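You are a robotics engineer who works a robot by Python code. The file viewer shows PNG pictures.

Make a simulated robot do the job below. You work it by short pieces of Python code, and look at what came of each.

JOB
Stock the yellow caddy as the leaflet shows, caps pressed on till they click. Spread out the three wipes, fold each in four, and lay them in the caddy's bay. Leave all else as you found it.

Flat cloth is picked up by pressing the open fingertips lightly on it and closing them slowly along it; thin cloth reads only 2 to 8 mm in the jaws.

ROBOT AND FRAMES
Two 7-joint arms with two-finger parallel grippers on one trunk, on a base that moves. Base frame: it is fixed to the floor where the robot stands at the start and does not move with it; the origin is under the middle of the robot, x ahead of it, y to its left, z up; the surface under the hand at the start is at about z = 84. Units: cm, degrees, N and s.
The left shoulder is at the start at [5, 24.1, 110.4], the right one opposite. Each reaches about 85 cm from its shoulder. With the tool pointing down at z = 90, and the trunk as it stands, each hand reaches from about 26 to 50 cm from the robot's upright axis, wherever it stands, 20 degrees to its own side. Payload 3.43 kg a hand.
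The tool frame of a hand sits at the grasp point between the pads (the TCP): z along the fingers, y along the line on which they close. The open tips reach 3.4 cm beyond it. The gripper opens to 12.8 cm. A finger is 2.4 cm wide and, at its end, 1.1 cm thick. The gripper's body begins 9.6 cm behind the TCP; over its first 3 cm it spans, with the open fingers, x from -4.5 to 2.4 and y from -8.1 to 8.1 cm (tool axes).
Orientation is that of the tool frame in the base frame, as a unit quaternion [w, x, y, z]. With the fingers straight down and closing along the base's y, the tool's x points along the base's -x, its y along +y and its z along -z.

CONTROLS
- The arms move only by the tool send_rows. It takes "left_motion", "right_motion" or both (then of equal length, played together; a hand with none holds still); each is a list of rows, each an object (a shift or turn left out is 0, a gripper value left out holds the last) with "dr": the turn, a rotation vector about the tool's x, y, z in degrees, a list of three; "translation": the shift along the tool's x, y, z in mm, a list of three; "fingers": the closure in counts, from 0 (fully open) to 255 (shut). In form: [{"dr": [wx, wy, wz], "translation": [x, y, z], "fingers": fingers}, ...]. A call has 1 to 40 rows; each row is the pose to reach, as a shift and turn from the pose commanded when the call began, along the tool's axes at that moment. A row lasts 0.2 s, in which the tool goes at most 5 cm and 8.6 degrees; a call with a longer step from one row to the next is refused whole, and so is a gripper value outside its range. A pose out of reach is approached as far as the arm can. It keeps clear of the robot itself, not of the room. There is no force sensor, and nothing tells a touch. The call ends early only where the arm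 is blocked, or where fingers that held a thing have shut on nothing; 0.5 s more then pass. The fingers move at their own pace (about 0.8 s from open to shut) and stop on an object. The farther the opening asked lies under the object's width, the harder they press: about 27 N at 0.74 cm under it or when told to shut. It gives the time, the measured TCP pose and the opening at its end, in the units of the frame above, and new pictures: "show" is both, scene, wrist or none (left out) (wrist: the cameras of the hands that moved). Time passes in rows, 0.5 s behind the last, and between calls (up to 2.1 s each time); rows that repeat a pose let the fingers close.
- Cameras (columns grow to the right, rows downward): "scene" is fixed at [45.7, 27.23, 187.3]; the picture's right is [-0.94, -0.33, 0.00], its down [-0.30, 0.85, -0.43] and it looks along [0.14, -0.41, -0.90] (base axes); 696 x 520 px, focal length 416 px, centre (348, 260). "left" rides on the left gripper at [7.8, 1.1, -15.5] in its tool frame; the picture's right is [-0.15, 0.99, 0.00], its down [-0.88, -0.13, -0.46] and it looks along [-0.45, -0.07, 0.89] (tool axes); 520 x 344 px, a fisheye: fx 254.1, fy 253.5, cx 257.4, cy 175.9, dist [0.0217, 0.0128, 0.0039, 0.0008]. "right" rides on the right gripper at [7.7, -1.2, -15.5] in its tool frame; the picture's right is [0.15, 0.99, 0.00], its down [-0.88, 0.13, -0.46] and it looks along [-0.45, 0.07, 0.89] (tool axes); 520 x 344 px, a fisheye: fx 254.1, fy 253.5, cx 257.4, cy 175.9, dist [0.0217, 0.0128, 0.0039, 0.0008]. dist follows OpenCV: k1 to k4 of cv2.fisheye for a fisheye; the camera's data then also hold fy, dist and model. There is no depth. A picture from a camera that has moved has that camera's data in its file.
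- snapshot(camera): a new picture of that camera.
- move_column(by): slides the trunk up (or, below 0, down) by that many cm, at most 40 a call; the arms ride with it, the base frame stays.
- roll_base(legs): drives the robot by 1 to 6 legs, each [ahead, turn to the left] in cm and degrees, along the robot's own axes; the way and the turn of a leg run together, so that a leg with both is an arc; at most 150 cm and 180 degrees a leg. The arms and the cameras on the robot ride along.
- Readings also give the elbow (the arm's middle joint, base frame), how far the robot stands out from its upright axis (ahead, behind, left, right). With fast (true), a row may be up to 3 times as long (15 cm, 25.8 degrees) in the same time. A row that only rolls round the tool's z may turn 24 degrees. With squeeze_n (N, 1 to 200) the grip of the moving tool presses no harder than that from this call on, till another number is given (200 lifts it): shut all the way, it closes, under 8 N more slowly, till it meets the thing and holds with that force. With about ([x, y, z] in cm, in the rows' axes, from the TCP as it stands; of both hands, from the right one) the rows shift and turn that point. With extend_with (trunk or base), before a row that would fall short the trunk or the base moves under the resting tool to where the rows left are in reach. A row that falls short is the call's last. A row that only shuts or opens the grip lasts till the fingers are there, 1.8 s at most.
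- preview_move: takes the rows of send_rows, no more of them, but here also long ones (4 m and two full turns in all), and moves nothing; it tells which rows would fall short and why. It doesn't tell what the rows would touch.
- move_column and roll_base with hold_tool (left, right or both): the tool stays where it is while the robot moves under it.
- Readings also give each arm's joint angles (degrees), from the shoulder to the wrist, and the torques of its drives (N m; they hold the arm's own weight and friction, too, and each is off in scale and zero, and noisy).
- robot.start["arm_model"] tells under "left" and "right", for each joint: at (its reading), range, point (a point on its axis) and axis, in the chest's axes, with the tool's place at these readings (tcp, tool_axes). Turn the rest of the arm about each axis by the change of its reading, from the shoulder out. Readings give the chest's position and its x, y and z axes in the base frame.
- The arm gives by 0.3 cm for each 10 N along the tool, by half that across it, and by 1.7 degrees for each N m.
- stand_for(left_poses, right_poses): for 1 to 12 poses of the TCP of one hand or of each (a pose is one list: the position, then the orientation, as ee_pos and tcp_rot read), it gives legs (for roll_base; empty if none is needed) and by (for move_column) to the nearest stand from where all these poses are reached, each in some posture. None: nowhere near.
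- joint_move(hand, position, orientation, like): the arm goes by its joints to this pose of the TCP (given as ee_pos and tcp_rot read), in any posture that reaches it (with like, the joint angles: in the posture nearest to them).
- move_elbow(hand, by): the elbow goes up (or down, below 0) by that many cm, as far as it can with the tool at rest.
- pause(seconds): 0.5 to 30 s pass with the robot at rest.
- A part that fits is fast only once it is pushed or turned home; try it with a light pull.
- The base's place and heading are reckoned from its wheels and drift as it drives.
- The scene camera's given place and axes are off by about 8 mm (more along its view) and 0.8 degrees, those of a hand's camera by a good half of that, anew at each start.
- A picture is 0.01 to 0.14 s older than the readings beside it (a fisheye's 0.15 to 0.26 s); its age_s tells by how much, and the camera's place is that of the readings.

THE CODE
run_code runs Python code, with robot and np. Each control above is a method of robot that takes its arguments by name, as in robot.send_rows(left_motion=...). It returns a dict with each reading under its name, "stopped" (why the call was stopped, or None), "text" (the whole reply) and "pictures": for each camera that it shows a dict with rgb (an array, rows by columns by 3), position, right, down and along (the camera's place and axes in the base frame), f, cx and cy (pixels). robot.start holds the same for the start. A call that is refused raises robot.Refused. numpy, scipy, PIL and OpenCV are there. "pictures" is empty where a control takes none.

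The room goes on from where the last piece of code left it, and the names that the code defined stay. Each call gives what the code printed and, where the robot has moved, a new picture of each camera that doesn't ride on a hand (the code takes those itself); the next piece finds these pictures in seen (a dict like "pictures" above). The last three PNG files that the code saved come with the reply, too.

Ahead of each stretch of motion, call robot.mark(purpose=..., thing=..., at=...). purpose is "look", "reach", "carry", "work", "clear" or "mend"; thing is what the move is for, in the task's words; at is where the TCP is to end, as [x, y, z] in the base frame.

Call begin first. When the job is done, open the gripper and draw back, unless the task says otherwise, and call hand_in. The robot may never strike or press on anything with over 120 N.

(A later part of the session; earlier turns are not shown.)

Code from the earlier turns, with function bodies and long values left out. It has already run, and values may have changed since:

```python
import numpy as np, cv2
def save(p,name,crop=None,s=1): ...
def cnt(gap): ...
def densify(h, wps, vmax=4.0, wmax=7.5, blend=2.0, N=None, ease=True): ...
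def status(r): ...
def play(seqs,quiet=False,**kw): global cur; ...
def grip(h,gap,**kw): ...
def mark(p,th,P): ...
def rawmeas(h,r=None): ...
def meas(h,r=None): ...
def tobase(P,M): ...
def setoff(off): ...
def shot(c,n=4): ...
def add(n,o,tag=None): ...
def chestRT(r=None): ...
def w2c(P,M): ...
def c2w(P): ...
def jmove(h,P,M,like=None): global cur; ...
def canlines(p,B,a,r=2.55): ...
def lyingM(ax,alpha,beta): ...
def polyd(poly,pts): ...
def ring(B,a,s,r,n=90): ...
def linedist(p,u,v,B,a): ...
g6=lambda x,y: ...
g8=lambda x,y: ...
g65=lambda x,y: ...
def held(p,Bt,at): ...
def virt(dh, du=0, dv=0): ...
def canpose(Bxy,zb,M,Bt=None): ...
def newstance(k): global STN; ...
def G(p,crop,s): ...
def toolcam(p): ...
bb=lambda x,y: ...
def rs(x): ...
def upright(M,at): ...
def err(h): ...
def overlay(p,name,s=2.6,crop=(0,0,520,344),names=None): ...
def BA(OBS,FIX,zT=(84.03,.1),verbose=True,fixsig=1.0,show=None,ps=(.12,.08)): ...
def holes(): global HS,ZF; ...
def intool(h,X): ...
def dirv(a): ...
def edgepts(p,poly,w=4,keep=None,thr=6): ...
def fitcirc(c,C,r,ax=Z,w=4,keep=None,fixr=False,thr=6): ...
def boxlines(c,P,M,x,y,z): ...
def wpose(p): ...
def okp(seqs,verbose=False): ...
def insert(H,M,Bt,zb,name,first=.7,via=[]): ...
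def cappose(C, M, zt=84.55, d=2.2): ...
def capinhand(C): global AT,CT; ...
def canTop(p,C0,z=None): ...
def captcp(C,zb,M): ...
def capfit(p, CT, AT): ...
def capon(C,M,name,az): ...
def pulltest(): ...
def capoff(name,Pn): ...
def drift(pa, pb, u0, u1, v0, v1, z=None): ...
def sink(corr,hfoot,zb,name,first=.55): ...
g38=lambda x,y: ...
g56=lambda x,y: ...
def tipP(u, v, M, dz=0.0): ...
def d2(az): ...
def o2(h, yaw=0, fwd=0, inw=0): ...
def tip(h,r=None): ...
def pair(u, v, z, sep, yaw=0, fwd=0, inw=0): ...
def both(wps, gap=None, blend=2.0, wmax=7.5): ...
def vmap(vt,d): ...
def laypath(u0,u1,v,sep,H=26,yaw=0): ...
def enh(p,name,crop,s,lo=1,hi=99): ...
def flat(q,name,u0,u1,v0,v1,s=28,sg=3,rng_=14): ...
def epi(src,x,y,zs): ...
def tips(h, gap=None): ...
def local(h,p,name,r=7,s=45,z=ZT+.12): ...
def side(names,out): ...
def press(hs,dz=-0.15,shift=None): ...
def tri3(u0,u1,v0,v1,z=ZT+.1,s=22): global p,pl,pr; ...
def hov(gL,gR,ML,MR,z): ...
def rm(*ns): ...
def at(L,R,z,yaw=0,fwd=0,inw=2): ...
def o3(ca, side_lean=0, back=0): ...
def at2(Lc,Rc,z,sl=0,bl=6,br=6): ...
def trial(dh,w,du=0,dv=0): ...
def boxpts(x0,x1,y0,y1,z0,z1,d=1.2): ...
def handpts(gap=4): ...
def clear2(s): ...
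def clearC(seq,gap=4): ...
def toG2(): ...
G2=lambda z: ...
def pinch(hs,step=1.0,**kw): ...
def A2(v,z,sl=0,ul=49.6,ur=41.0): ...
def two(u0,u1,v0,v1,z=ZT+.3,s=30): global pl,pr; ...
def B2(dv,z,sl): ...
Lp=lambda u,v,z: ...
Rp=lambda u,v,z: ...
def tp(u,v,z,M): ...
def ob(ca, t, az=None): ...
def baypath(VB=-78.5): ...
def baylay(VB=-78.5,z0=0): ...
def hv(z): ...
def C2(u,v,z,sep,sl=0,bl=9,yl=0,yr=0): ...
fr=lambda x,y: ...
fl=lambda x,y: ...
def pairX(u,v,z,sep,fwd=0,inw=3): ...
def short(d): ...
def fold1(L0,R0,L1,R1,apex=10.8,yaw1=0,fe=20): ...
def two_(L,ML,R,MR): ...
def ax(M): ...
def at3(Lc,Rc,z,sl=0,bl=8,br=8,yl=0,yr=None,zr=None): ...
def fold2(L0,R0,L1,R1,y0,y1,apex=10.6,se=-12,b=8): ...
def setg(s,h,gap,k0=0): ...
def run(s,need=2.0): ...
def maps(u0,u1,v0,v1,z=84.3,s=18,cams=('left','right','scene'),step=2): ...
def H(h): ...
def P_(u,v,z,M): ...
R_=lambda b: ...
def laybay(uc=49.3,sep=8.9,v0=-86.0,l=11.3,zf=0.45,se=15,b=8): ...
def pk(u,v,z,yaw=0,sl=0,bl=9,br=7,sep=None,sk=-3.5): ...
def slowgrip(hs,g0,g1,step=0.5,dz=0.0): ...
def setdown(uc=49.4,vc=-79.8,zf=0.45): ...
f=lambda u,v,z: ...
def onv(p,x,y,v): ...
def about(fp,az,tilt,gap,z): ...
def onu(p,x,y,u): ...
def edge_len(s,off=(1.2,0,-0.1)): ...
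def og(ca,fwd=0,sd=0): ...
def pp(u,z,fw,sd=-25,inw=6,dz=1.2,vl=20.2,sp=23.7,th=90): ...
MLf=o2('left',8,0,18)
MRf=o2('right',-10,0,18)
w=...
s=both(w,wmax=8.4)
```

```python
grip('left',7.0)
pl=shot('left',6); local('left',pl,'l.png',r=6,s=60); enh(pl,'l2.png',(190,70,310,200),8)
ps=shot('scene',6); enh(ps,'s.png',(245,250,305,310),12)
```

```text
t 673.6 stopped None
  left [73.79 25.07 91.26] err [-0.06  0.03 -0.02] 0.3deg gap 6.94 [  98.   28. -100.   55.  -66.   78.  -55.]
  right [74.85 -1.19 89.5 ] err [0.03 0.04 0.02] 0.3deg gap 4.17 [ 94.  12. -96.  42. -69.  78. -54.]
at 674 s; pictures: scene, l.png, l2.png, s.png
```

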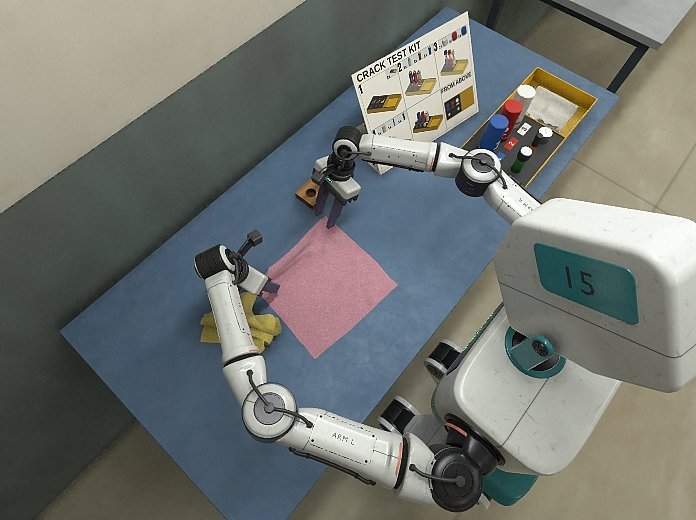

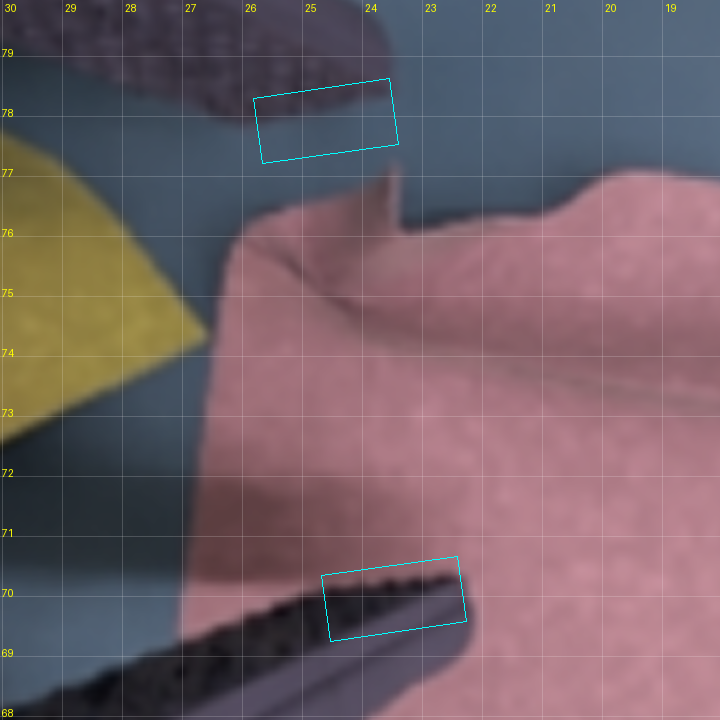

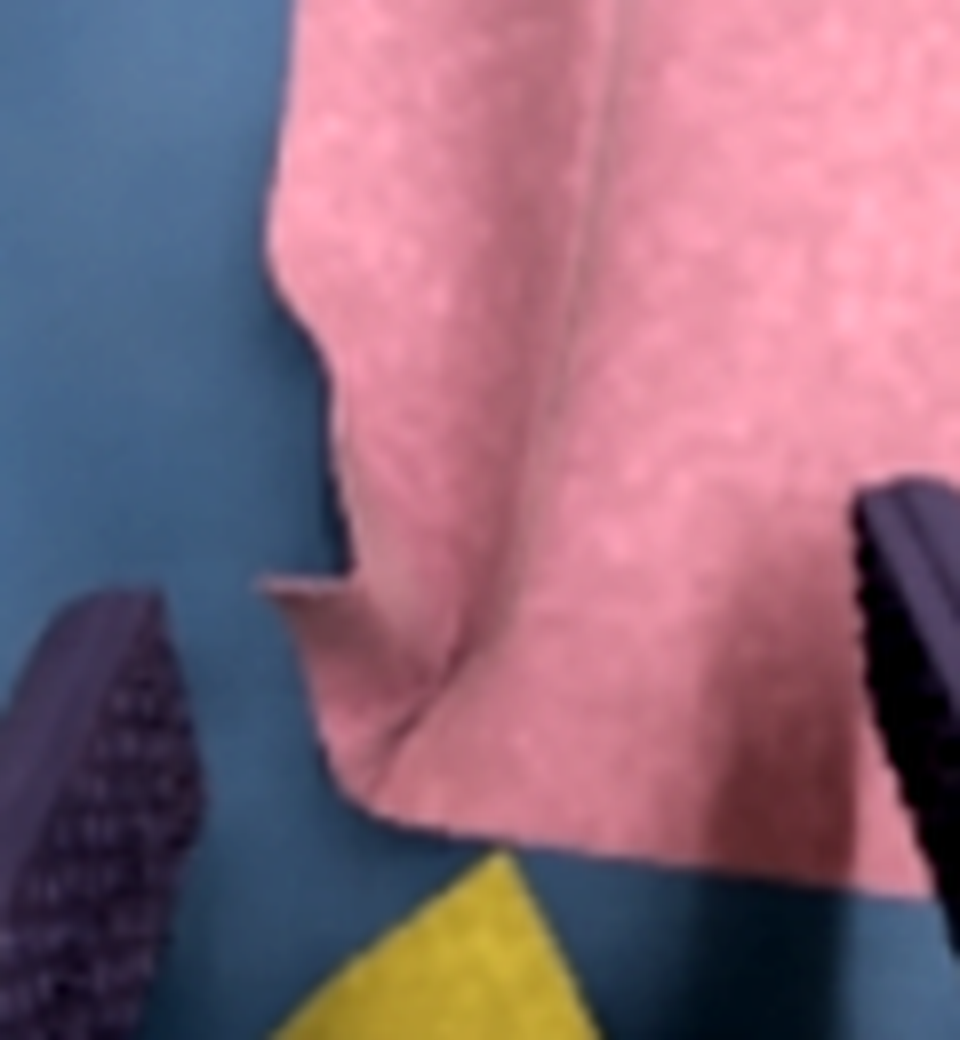

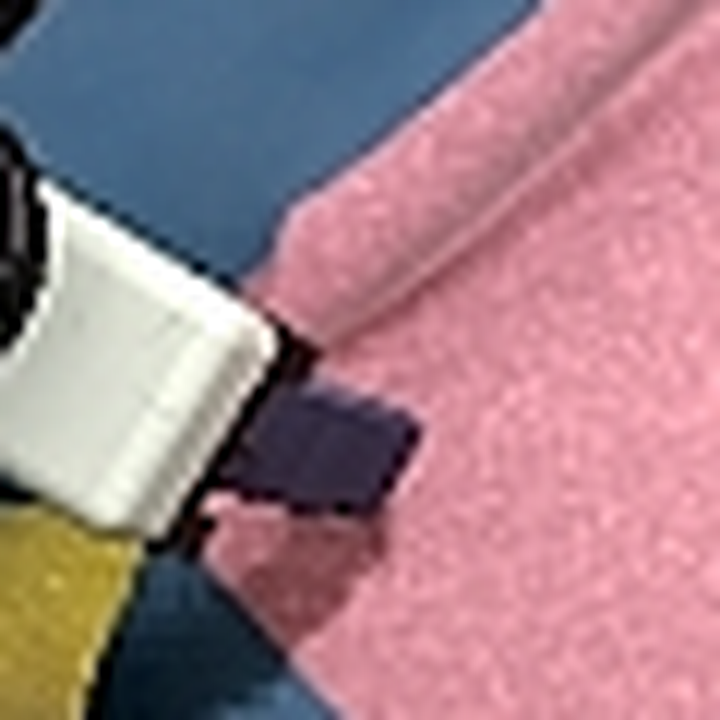

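```python
w=[(two_((74.9,24.2,1.8),MLf,(75.15,-0.2,1.6),MRf),1.0)]
s=both(w); setg(s,'left',5.1)
if run(s):
    press(['left','right'],-0.2)
    n=5; seq={}
    for h,g in (('left',5.1),('right',4.2)):
        P,M=H(h); seq[h]=[(P,M,cnt(g*(1-(i+1)/4))) if i<3 else (P,M,255) for i in range(4)]
    try: play(seq)
    except RuntimeError as e: print(e)
    print(tip('left'),tip('right'))
    maps(44,82,-8,34,z=84.2,s=15)
```

```text
t 674.9 stopped None
  left [74.69 25.28 89.09] err [-0.07  0.04  0.01] 0.3deg gap 5.15 [  95.   26. -100.   51.  -67.   77.  -58.]
  right [74.99 -1.18 88.87] err [ 0.02  0.06 -0.01] 0.3deg gap 4.17 [ 93.  11. -96.  41. -70.  78. -54.]
t 676.1 stopped None
  left [74.69 25.31 87.7 ] err [-0.06  0.07  0.25] 0.2deg gap 5.15 [  94.   26. -100.   51.  -67.   76.  -58.]
  right [75.02 -1.2  87.73] err [0.05 0.04 0.28] 0.2deg gap 4.17 [ 92.  11. -96.  40. -70.  77. -55.]
t 687.5 stopped None
  left [74.69 25.32 87.69] err [-0.06  0.08  0.24] 0.3deg gap 0.34 [  94.   26. -100.   50.  -67.   76.  -58.]
  right [74.97 -1.17 87.73] err [-0.    0.07  0.28] 0.2deg gap 0.22 [ 92.  12. -96.  41. -70.  77. -54.]
[74.83 24.29 84.45] [75.15 -0.13 84.5 ]
at 688 s; pictures: scene, abc.png
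```

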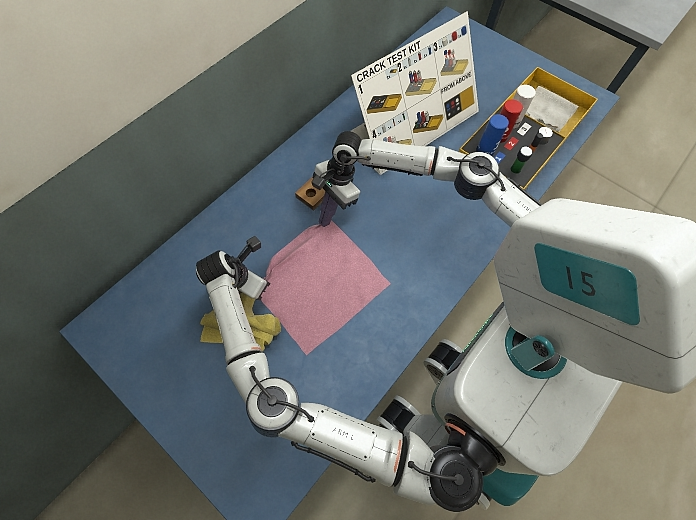

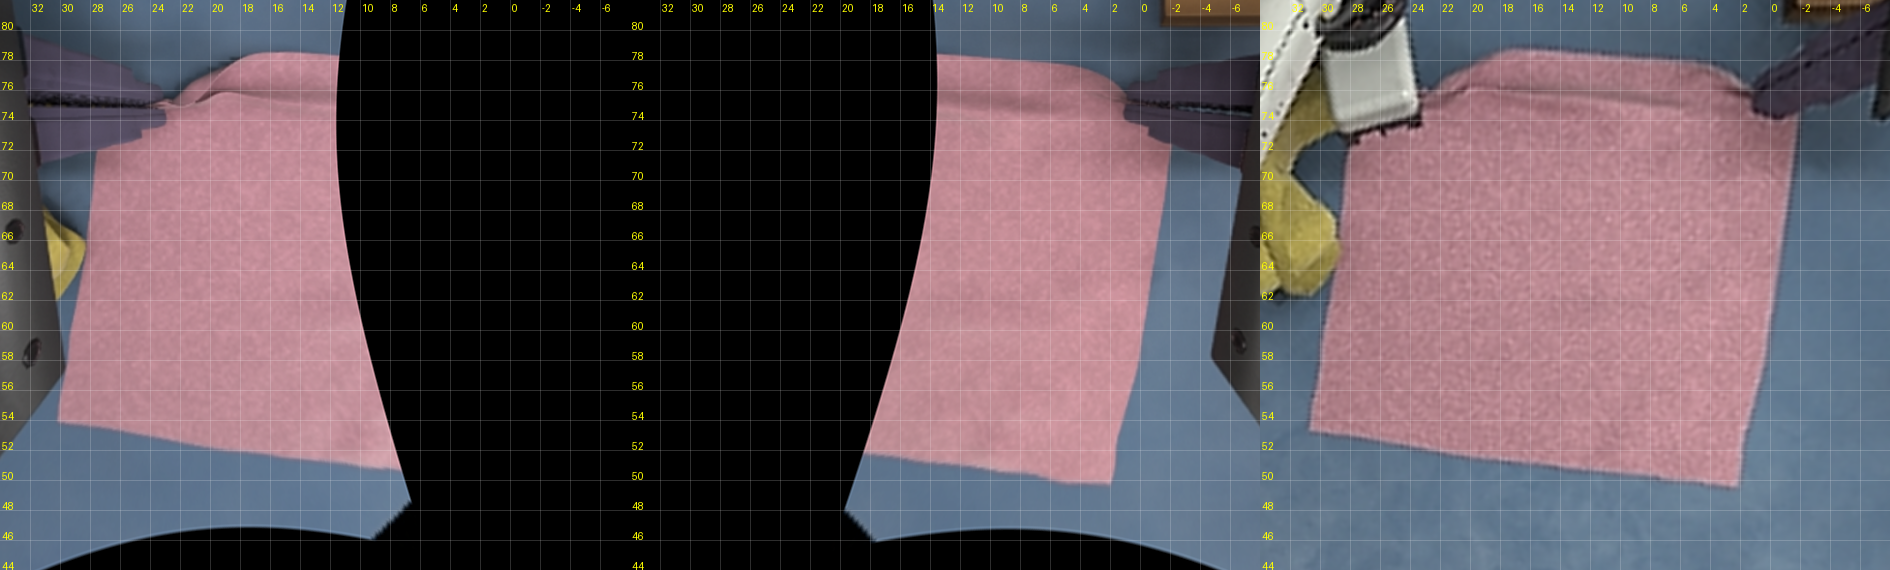

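```python
def dr(R,L,vc=9.3,yl=10,yr=-3,inw=15,fw=0):
    dz=np.hypot(R[0]-L[0],R[1]-L[1]); sv=np.sqrt(24.35**2-dz**2)
    return two_((L[0],vc+sv/2,L[1]),o2('left',yl,fw,inw),(R[0],vc-sv/2,R[1]),o2('right',yr,fw,inw))
w1=[(dr((74,3),(73.8,3),12,8,-10,18),1.5),(dr((68,11),(68.3,9.5),11.5,8,-8,17),2.8),(dr((59.5,22),(60,18.8),10.3),2.8),(dr((57,27.7),(57,24.2)),1.6)]
w2=[(dr((54,23.2),(54,19.7)),1.6),(dr((42,10.5),(42,7.2)),2.2)]
w3=[(dr((45.5,7.5),(44.3,5.5)),1.6),(dr((52.8,1.3),(49.3,1.3)),1.5)]
s=both(w1+w2+w3); print(len(s['left']),okp(both(w1+w2)),okp(both(w1[-1:]+w2+w3)),clear2(s).min())
mark('work','pink wipe',w3[-1][0]['left'][0])
if run(both(w1)):
    pl=shot('left',2); pr=shot('right',2); ps=shot('scene',2)
    save(pl,'l.png',s=2); save(pr,'r.png',s=2); enh(ps,'s.png',(260,160,450,370),5)
```

```text
37 True True 12.8
t 691.4 stopped None
  left [ 56.83  22.26 111.55] err [-0.02  0.04  0.02] 0.2deg gap 0.31 [125.  40. -95.  90. -56.  93. -24.]
  right [ 57.   -3.6 115.1] err [0.05 0.02 0.07] 0.2deg gap 0.22 [122.  31. -87.  78. -56. 101. -32.]
at 692 s; pictures: scene, l.png, r.png, s.png
```

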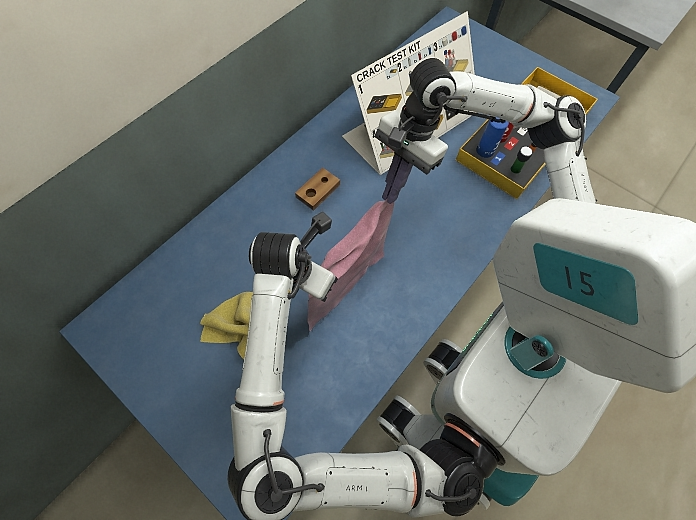

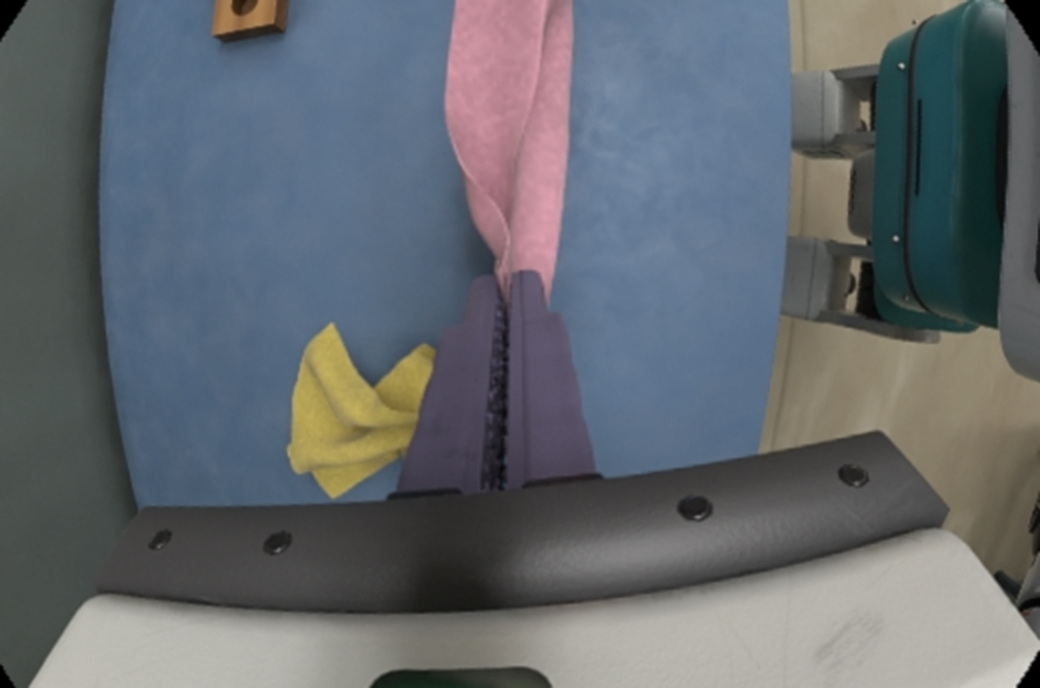

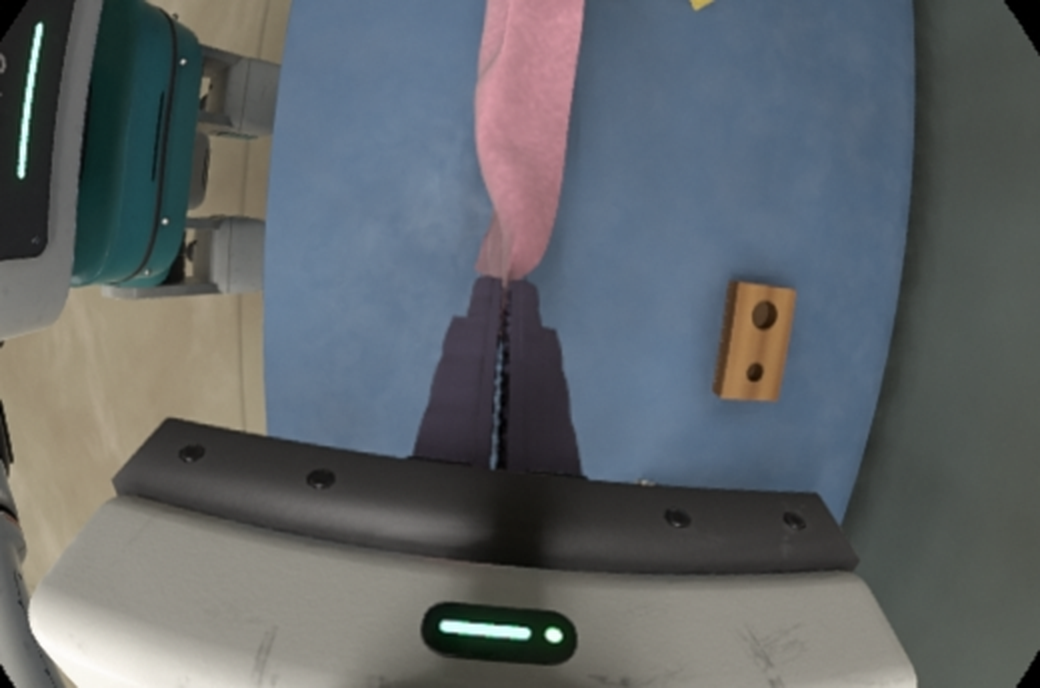

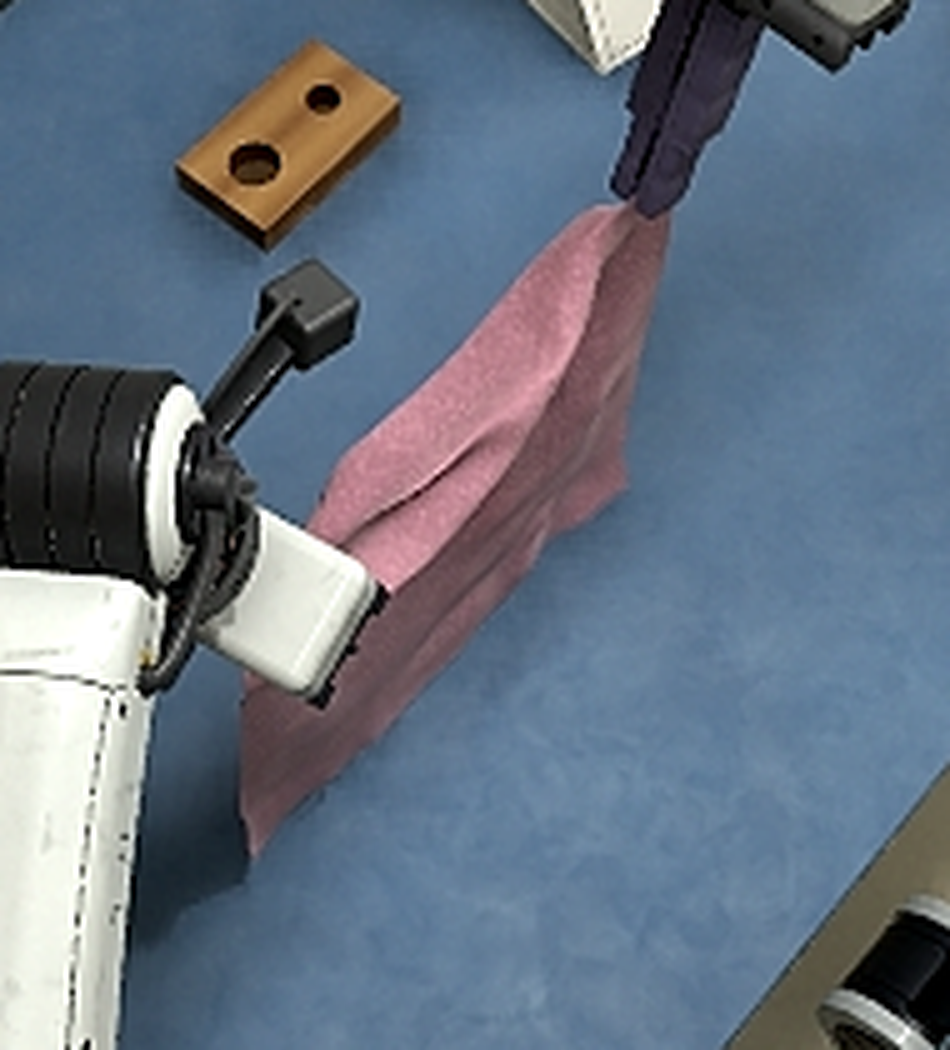

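```python
if run(both(w2)):
    maps(36,64,-10,28,z=84.2,s=17)
```

```text
t 695.2 stopped None
  left [41.84 22.23 94.58] err [-0.    0.    0.05] 0.1deg gap 0.31 [ 118.   58. -102.  139.  -72.   72.    0.]
  right [42.04 -3.63 97.84] err [0.09 0.01 0.01] 0.1deg gap 0.22 [114.  51. -92. 132. -66.  77.  -8.]
at 695 s; pictures: scene, abc.png
```

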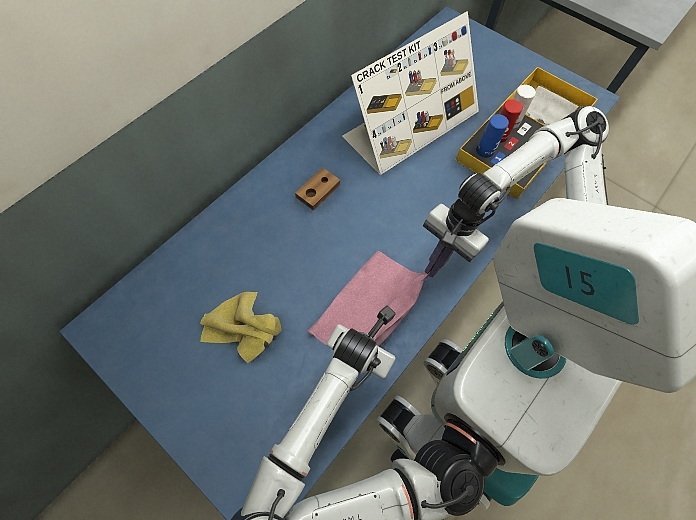

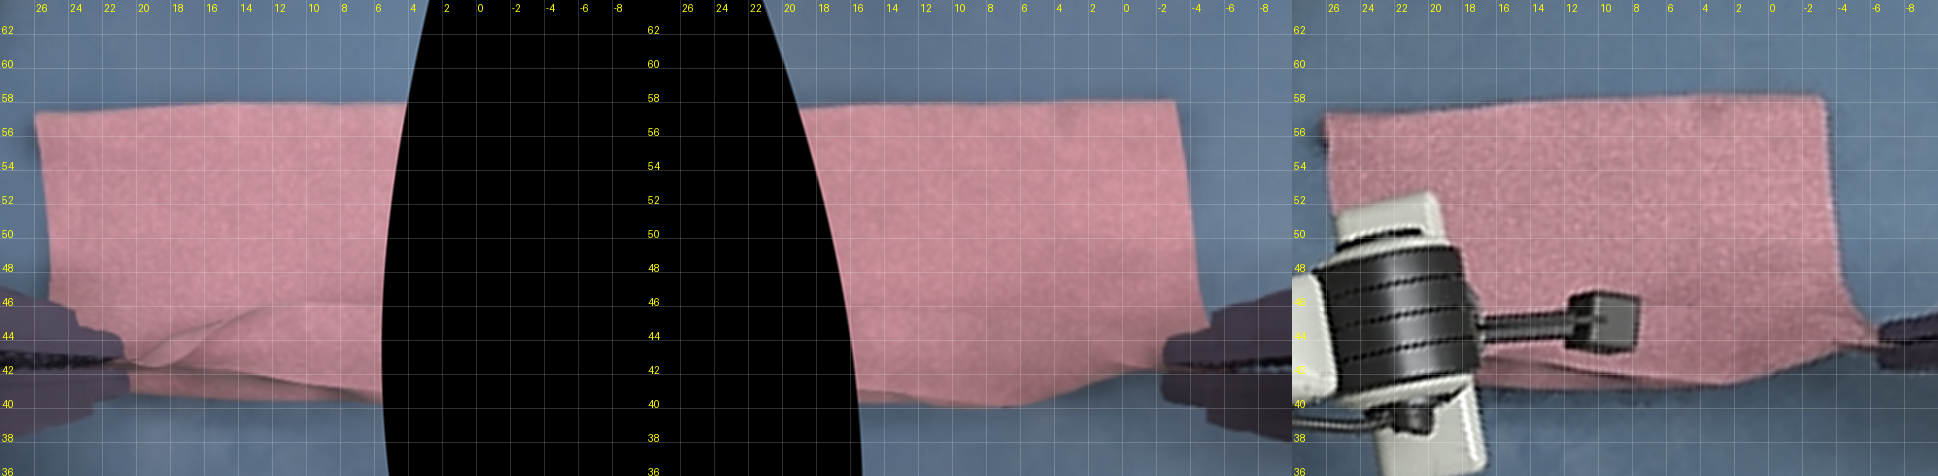

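```python
w3=[(dr((46.5,8.2),(45,6.2),9.9,10,-2),1.8),(dr((51.5,4.2),(48.8,3.3),10.4,11,-1),1.6),(dr((54.8,1.35),(51.2,1.35),10.65,12,0),1.3)]
if run(both(w3)):
    print(tip('left'),tip('right'))
    maps(36,64,-10,30,z=84.4,s=16)
```

```text
t 698.1 stopped None
  left [50.99 23.54 88.72] err [-0.02 -0.01  0.04] 0.3deg gap 0.31 [ 108.   54. -108.  122.  -80.   67.  -11.]
  right [54.82 -2.22 88.66] err [ 0.02  0.05 -0.02] 0.3deg gap 0.22 [ 100.   40. -100.  106.  -77.   71.  -27.]
[51.17 22.69 85.43] [54.82 -1.35 85.37]
at 698 s; pictures: scene, abc.png
```

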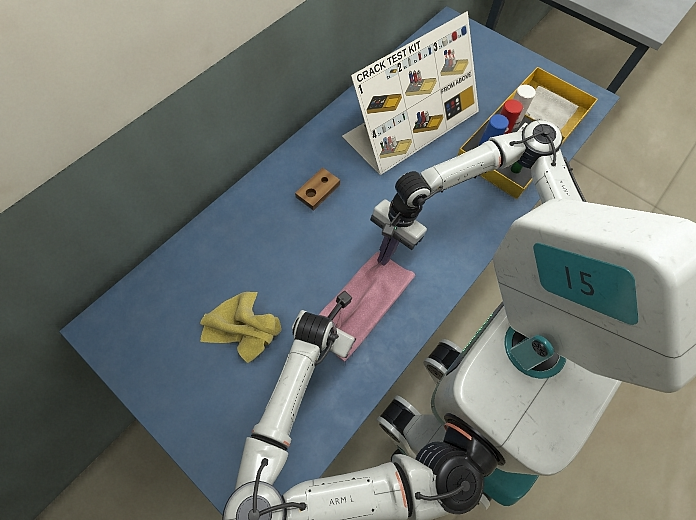

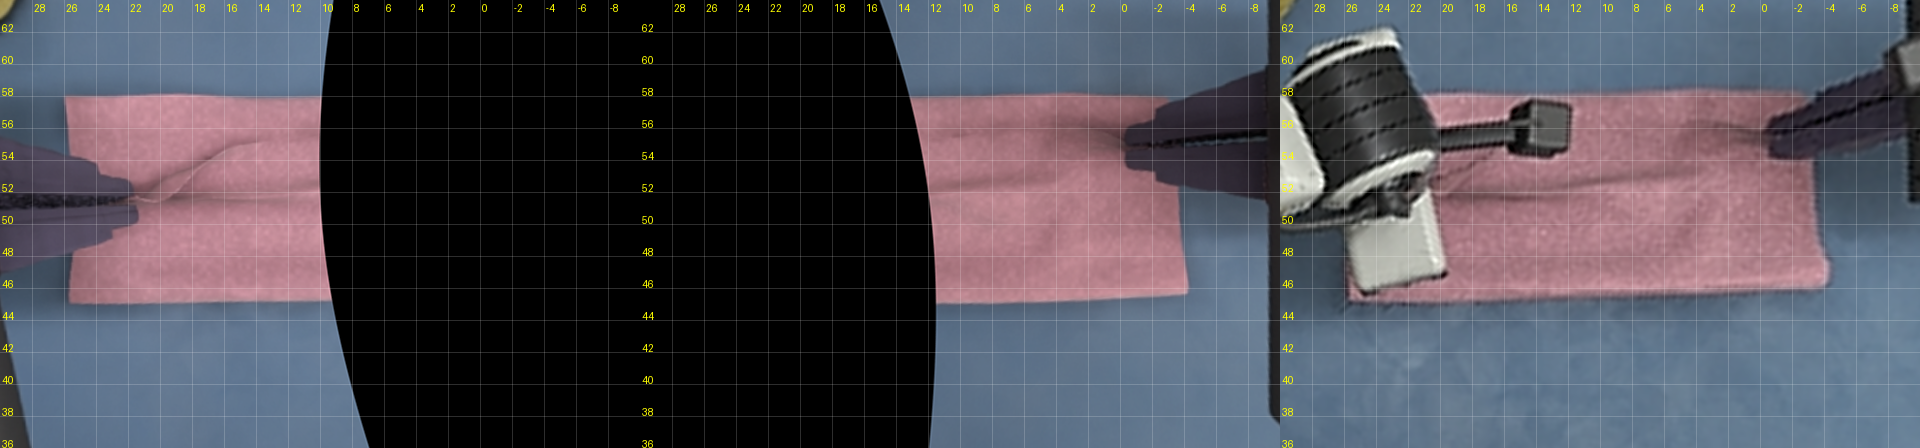

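```python
enh(pl,'l.png',(130,0,430,260),3.6); enh(pr,'r.png',(80,0,380,260),3.6); enh(ps,'s.png',(300,235,430,375),8)
```

```text
at 698 s; pictures: l.png, r.png, s.png
```

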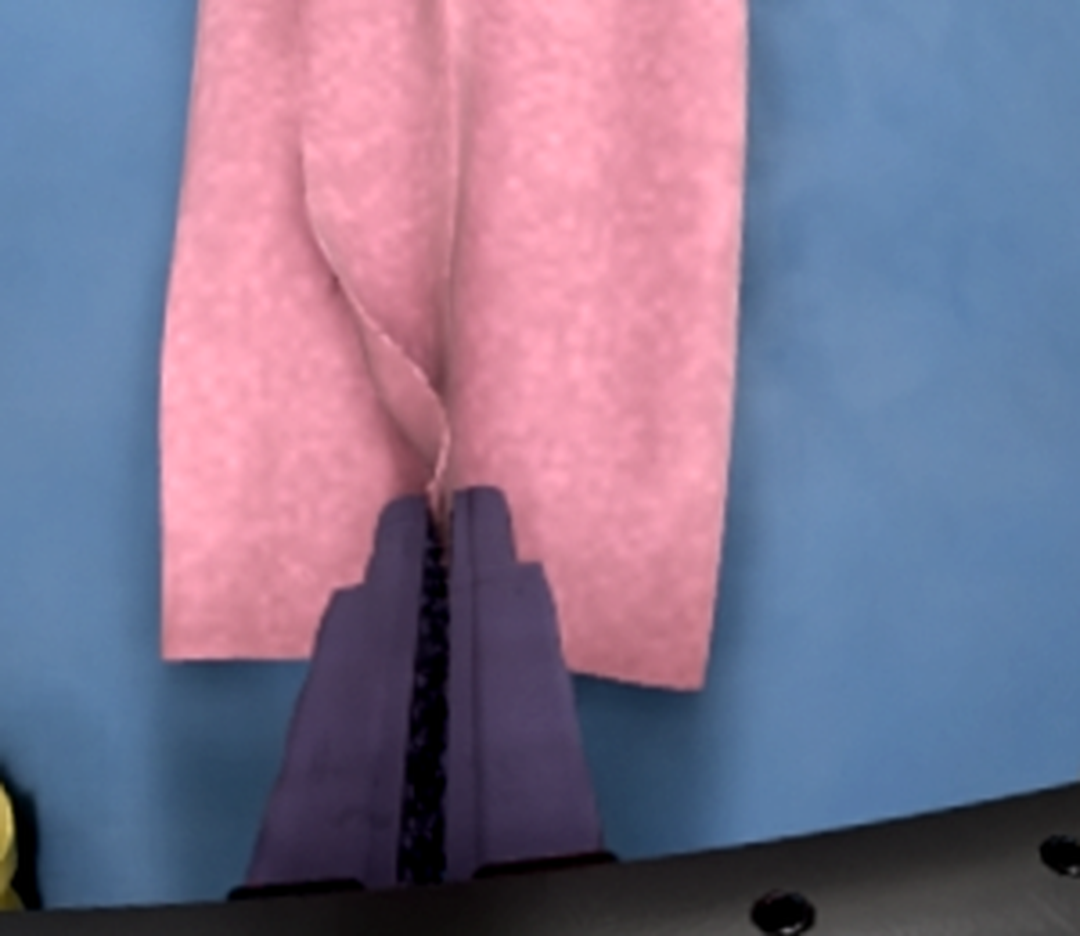

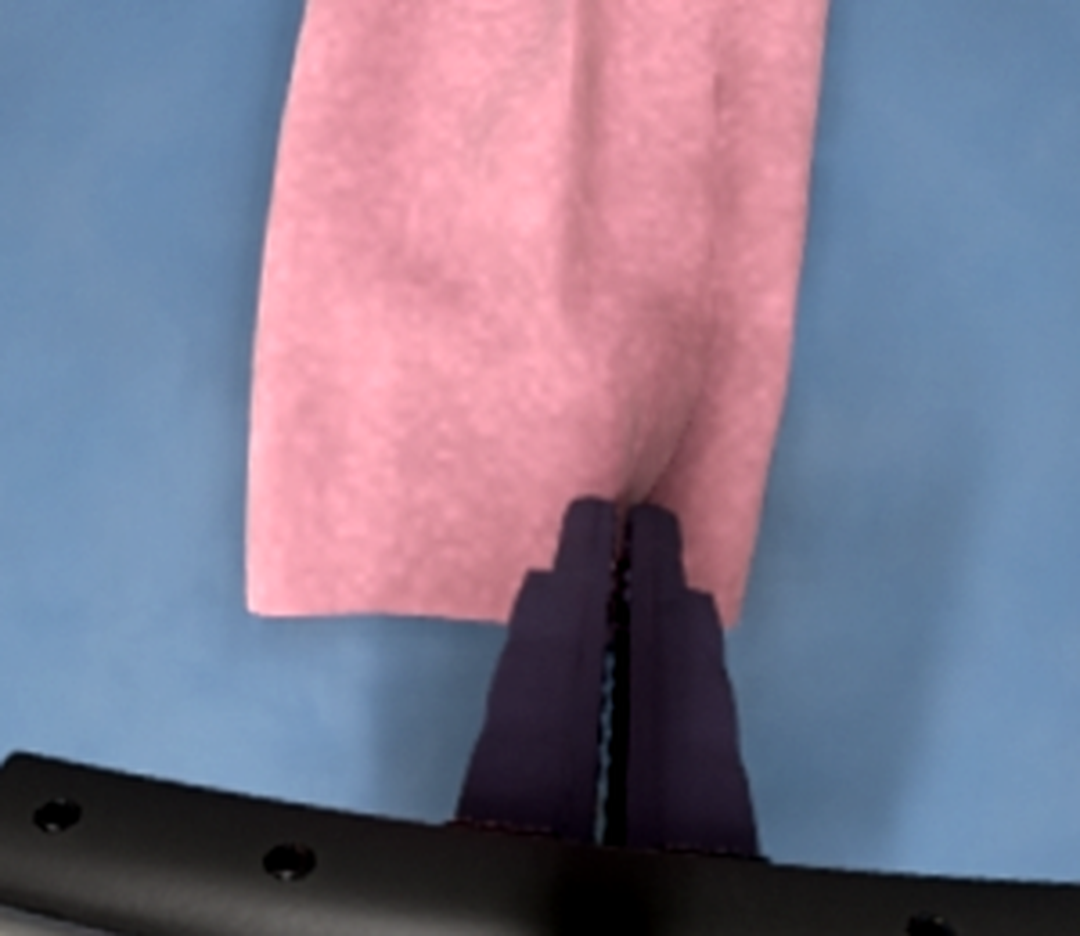

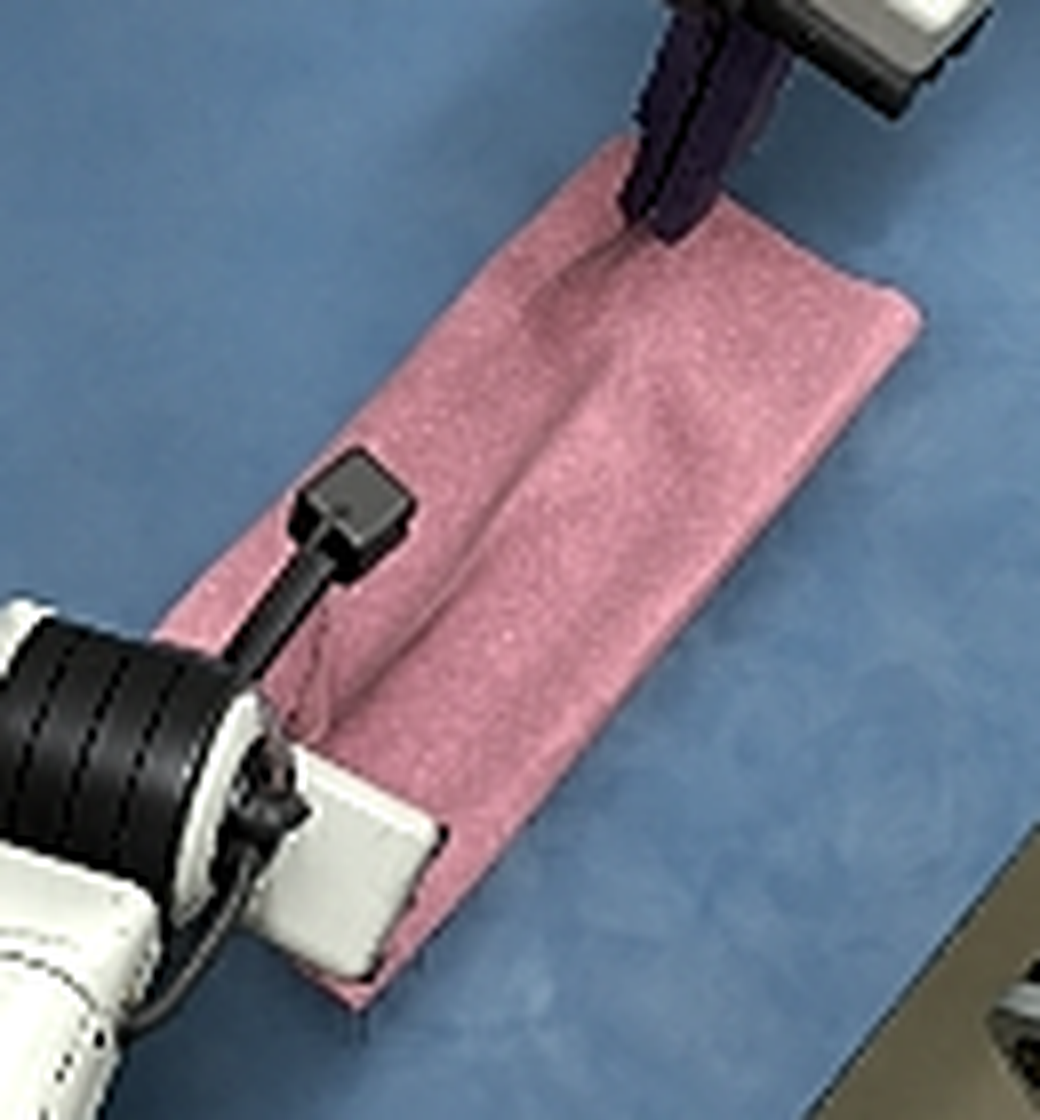

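```python
mark('clear','pink wipe',dr((55.5,4.5),(52,4.5),10.65,5,0,8)['left'][0])
slowgrip(['left','right'],0.3,4.0,step=2.0)
w=[(two_((52.3,22.7,4.5),o2('left',4,0,8),(55.6,-1.4,4.5),o2('right',0,0,8)),1.5)]
if run(both(w)):
    maps(40,64,-10,30,z=84.4,s=16); enh(pl,'l.png',(130,0,430,260),3.6); enh(pr,'r.png',(80,0,380,260),3.6)
```

```text
t 699.2 stopped None
  left [50.98 23.53 88.73] err [-0.03 -0.02  0.05] 0.3deg gap 4.03 [ 108.   54. -108.  122.  -80.   67.  -11.]
  right [54.82 -2.23 88.68] err [ 0.02  0.05 -0.  ] 0.2deg gap 4.0 [ 100.   40. -100.  106.  -77.   71.  -28.]
t 700.6 stopped None
  left [52.2  23.2  91.97] err [-0.07  0.03  0.05] 0.2deg gap 4.03 [ 112.   46. -107.  116.  -74.   76.  -19.]
  right [55.62 -1.77 91.89] err [ 0.02  0.11 -0.03] 0.3deg gap 4.0 [104.  33. -99. 102. -75.  79. -25.]
at 701 s; pictures: scene, abc.png, l.png, r.png
```

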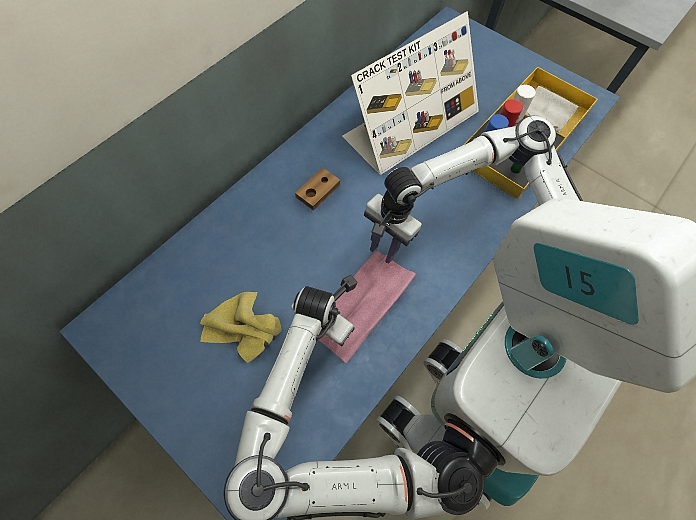

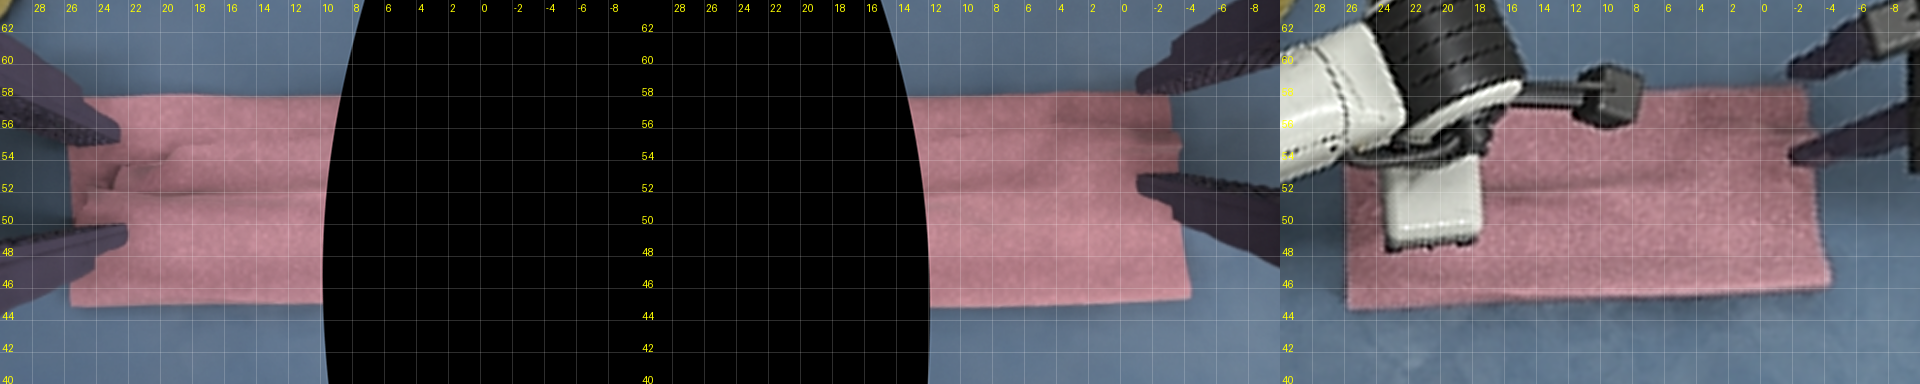

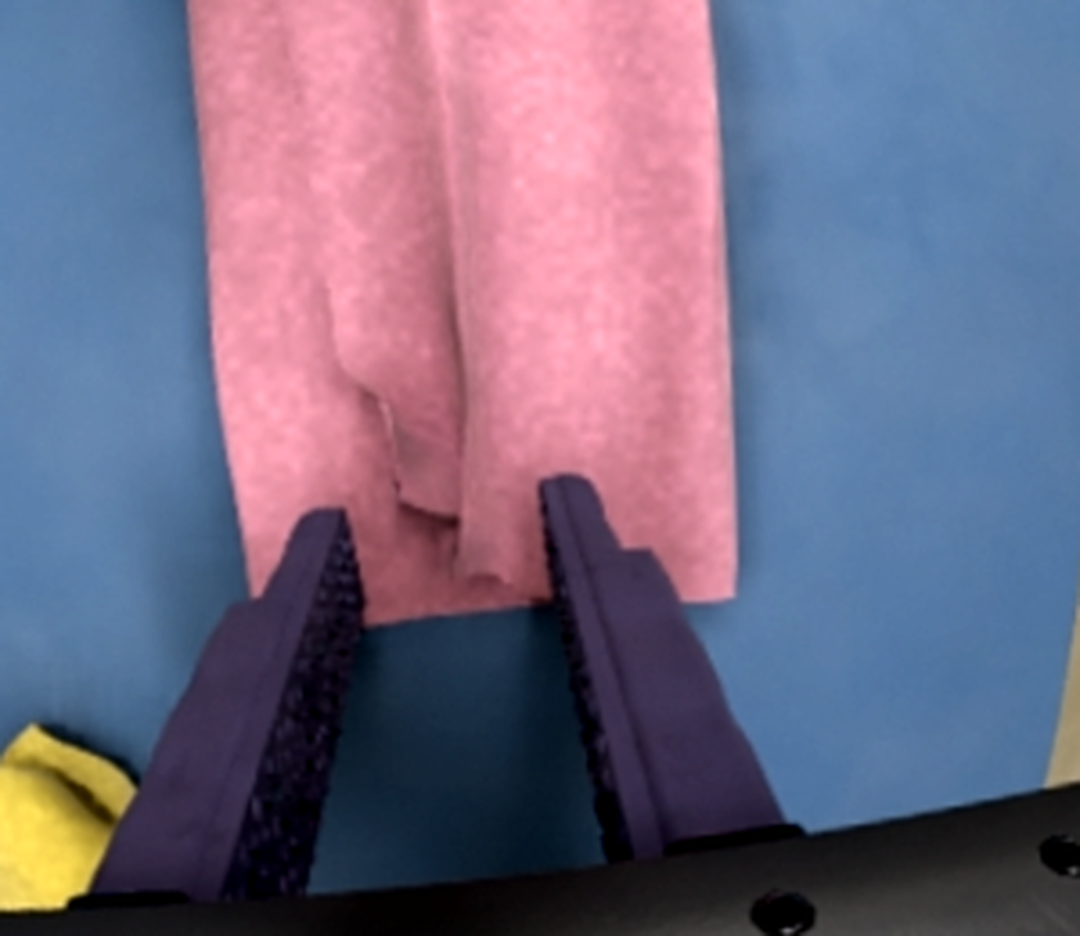

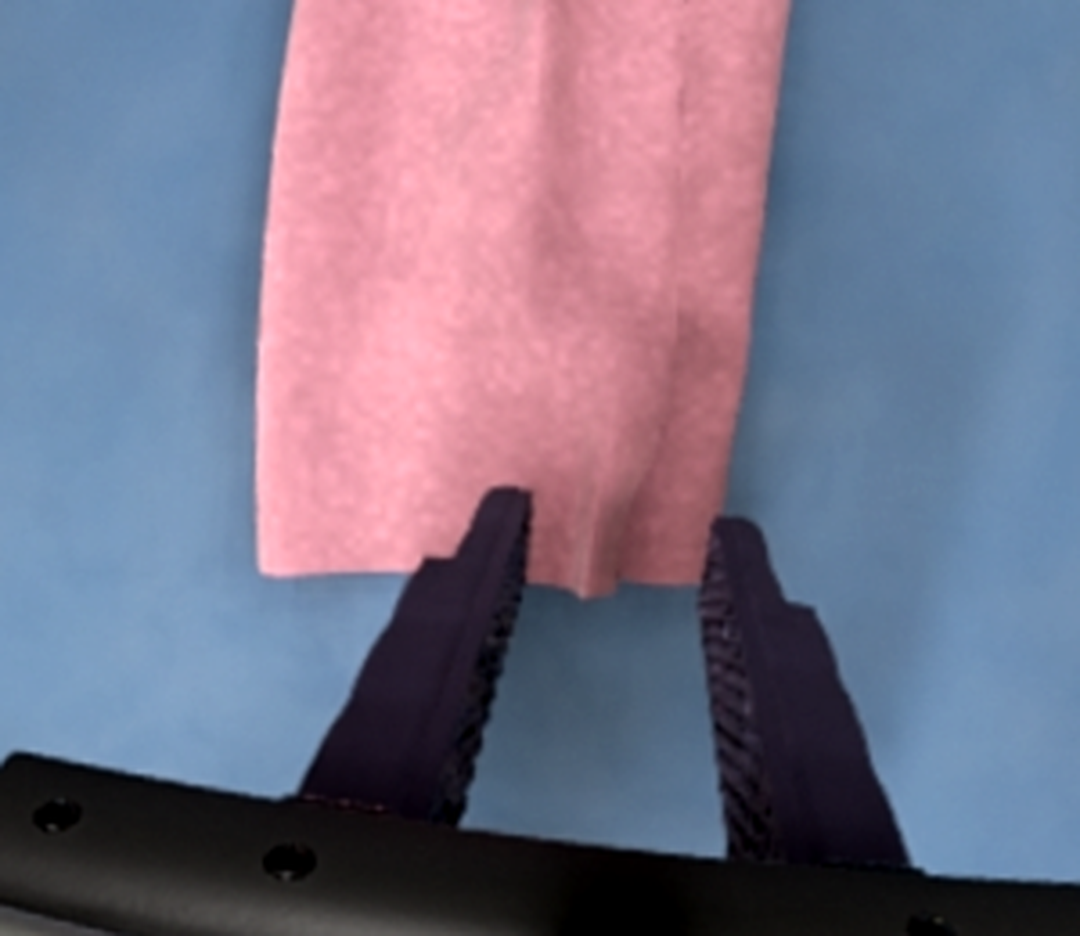

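```python
def sweep_pose(h,N,az,gap,zN,dh,ca):
    ph=np.degrees(np.arcsin(dh/(gap+1.1))); d=d2(az)
    M=og(ca,ph*d[0],ph*d[1]); r=gap/2+1.1
    return P_(N[0]+r*d[0],N[1]+r*d[1],zN+r*np.sin(np.radians(ph)),M)
def sweep(spec,g0=1.5,g1=10.2,zN=0.0,dh=0.4,step=0.75,zh=2.4):
    # spec: {hand:(N,az,ca)}
    hs=list(spec)
    w=[({h:sweep_pose(h,N,az,g0,z,dh,ca) for h,(N,az,ca) in spec.items()},sp) for z,sp in ((zh,1.8),(zN,0.8))]
    if len(hs)==2: s=both(w,blend=0.8)
    else: s={hs[0]:densify(hs[0],[(*d[hs[0]],None,sp) for d,sp in w],blend=0.8)}
    for h in hs: setg(s,h,g0)
    n=int(np.ceil((g1-g0)/step)); gs=np.linspace(g0,g1,n+1)
    for h,(N,az,ca) in spec.items():
        for i in range(1,n+2):
            gp=gs[max(0,i-1)]; gc=gs[min(i,n)]
            s[h].append((*sweep_pose(h,N,az,gp+0.01*i,zN,dh,ca),cnt(gc)))
    return s
spec={'left':((47.2,22.3),12,-78),'right':((47.5,-1.3),-3,87)}
s=sweep(spec); print(len(s['left']),clear2(s).min(),ax(s['left'][-1][1]))
mark('work','pink wipe',s['left'][-1][0])
if run(s):
    maps(40,64,-10,30,z=84.4,s=16); enh(pl,'l.png',(100,0,430,260),3.3); enh(pr,'r.png',(80,0,410,260),3.3)
```

```text
21 2.1 [[0.21, -0.98, 0.0], [-0.98, -0.21, -0.03], [0.03, 0.01, -1.0]]
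t 705.7 stopped None
  left [53.15 23.58 87.74] err [-0.06  0.01  0.07] 0.3deg gap 10.19 [ 110.   39. -112.  114.  -81.   76.   -6.]
  right [53.59 -1.57 87.76] err [-0.05  0.05  0.09] 0.4deg gap 10.25 [ 104.   28. -105.  106.  -82.   79.  -13.]
at 706 s; pictures: scene, abc.png, l.png, r.png
```

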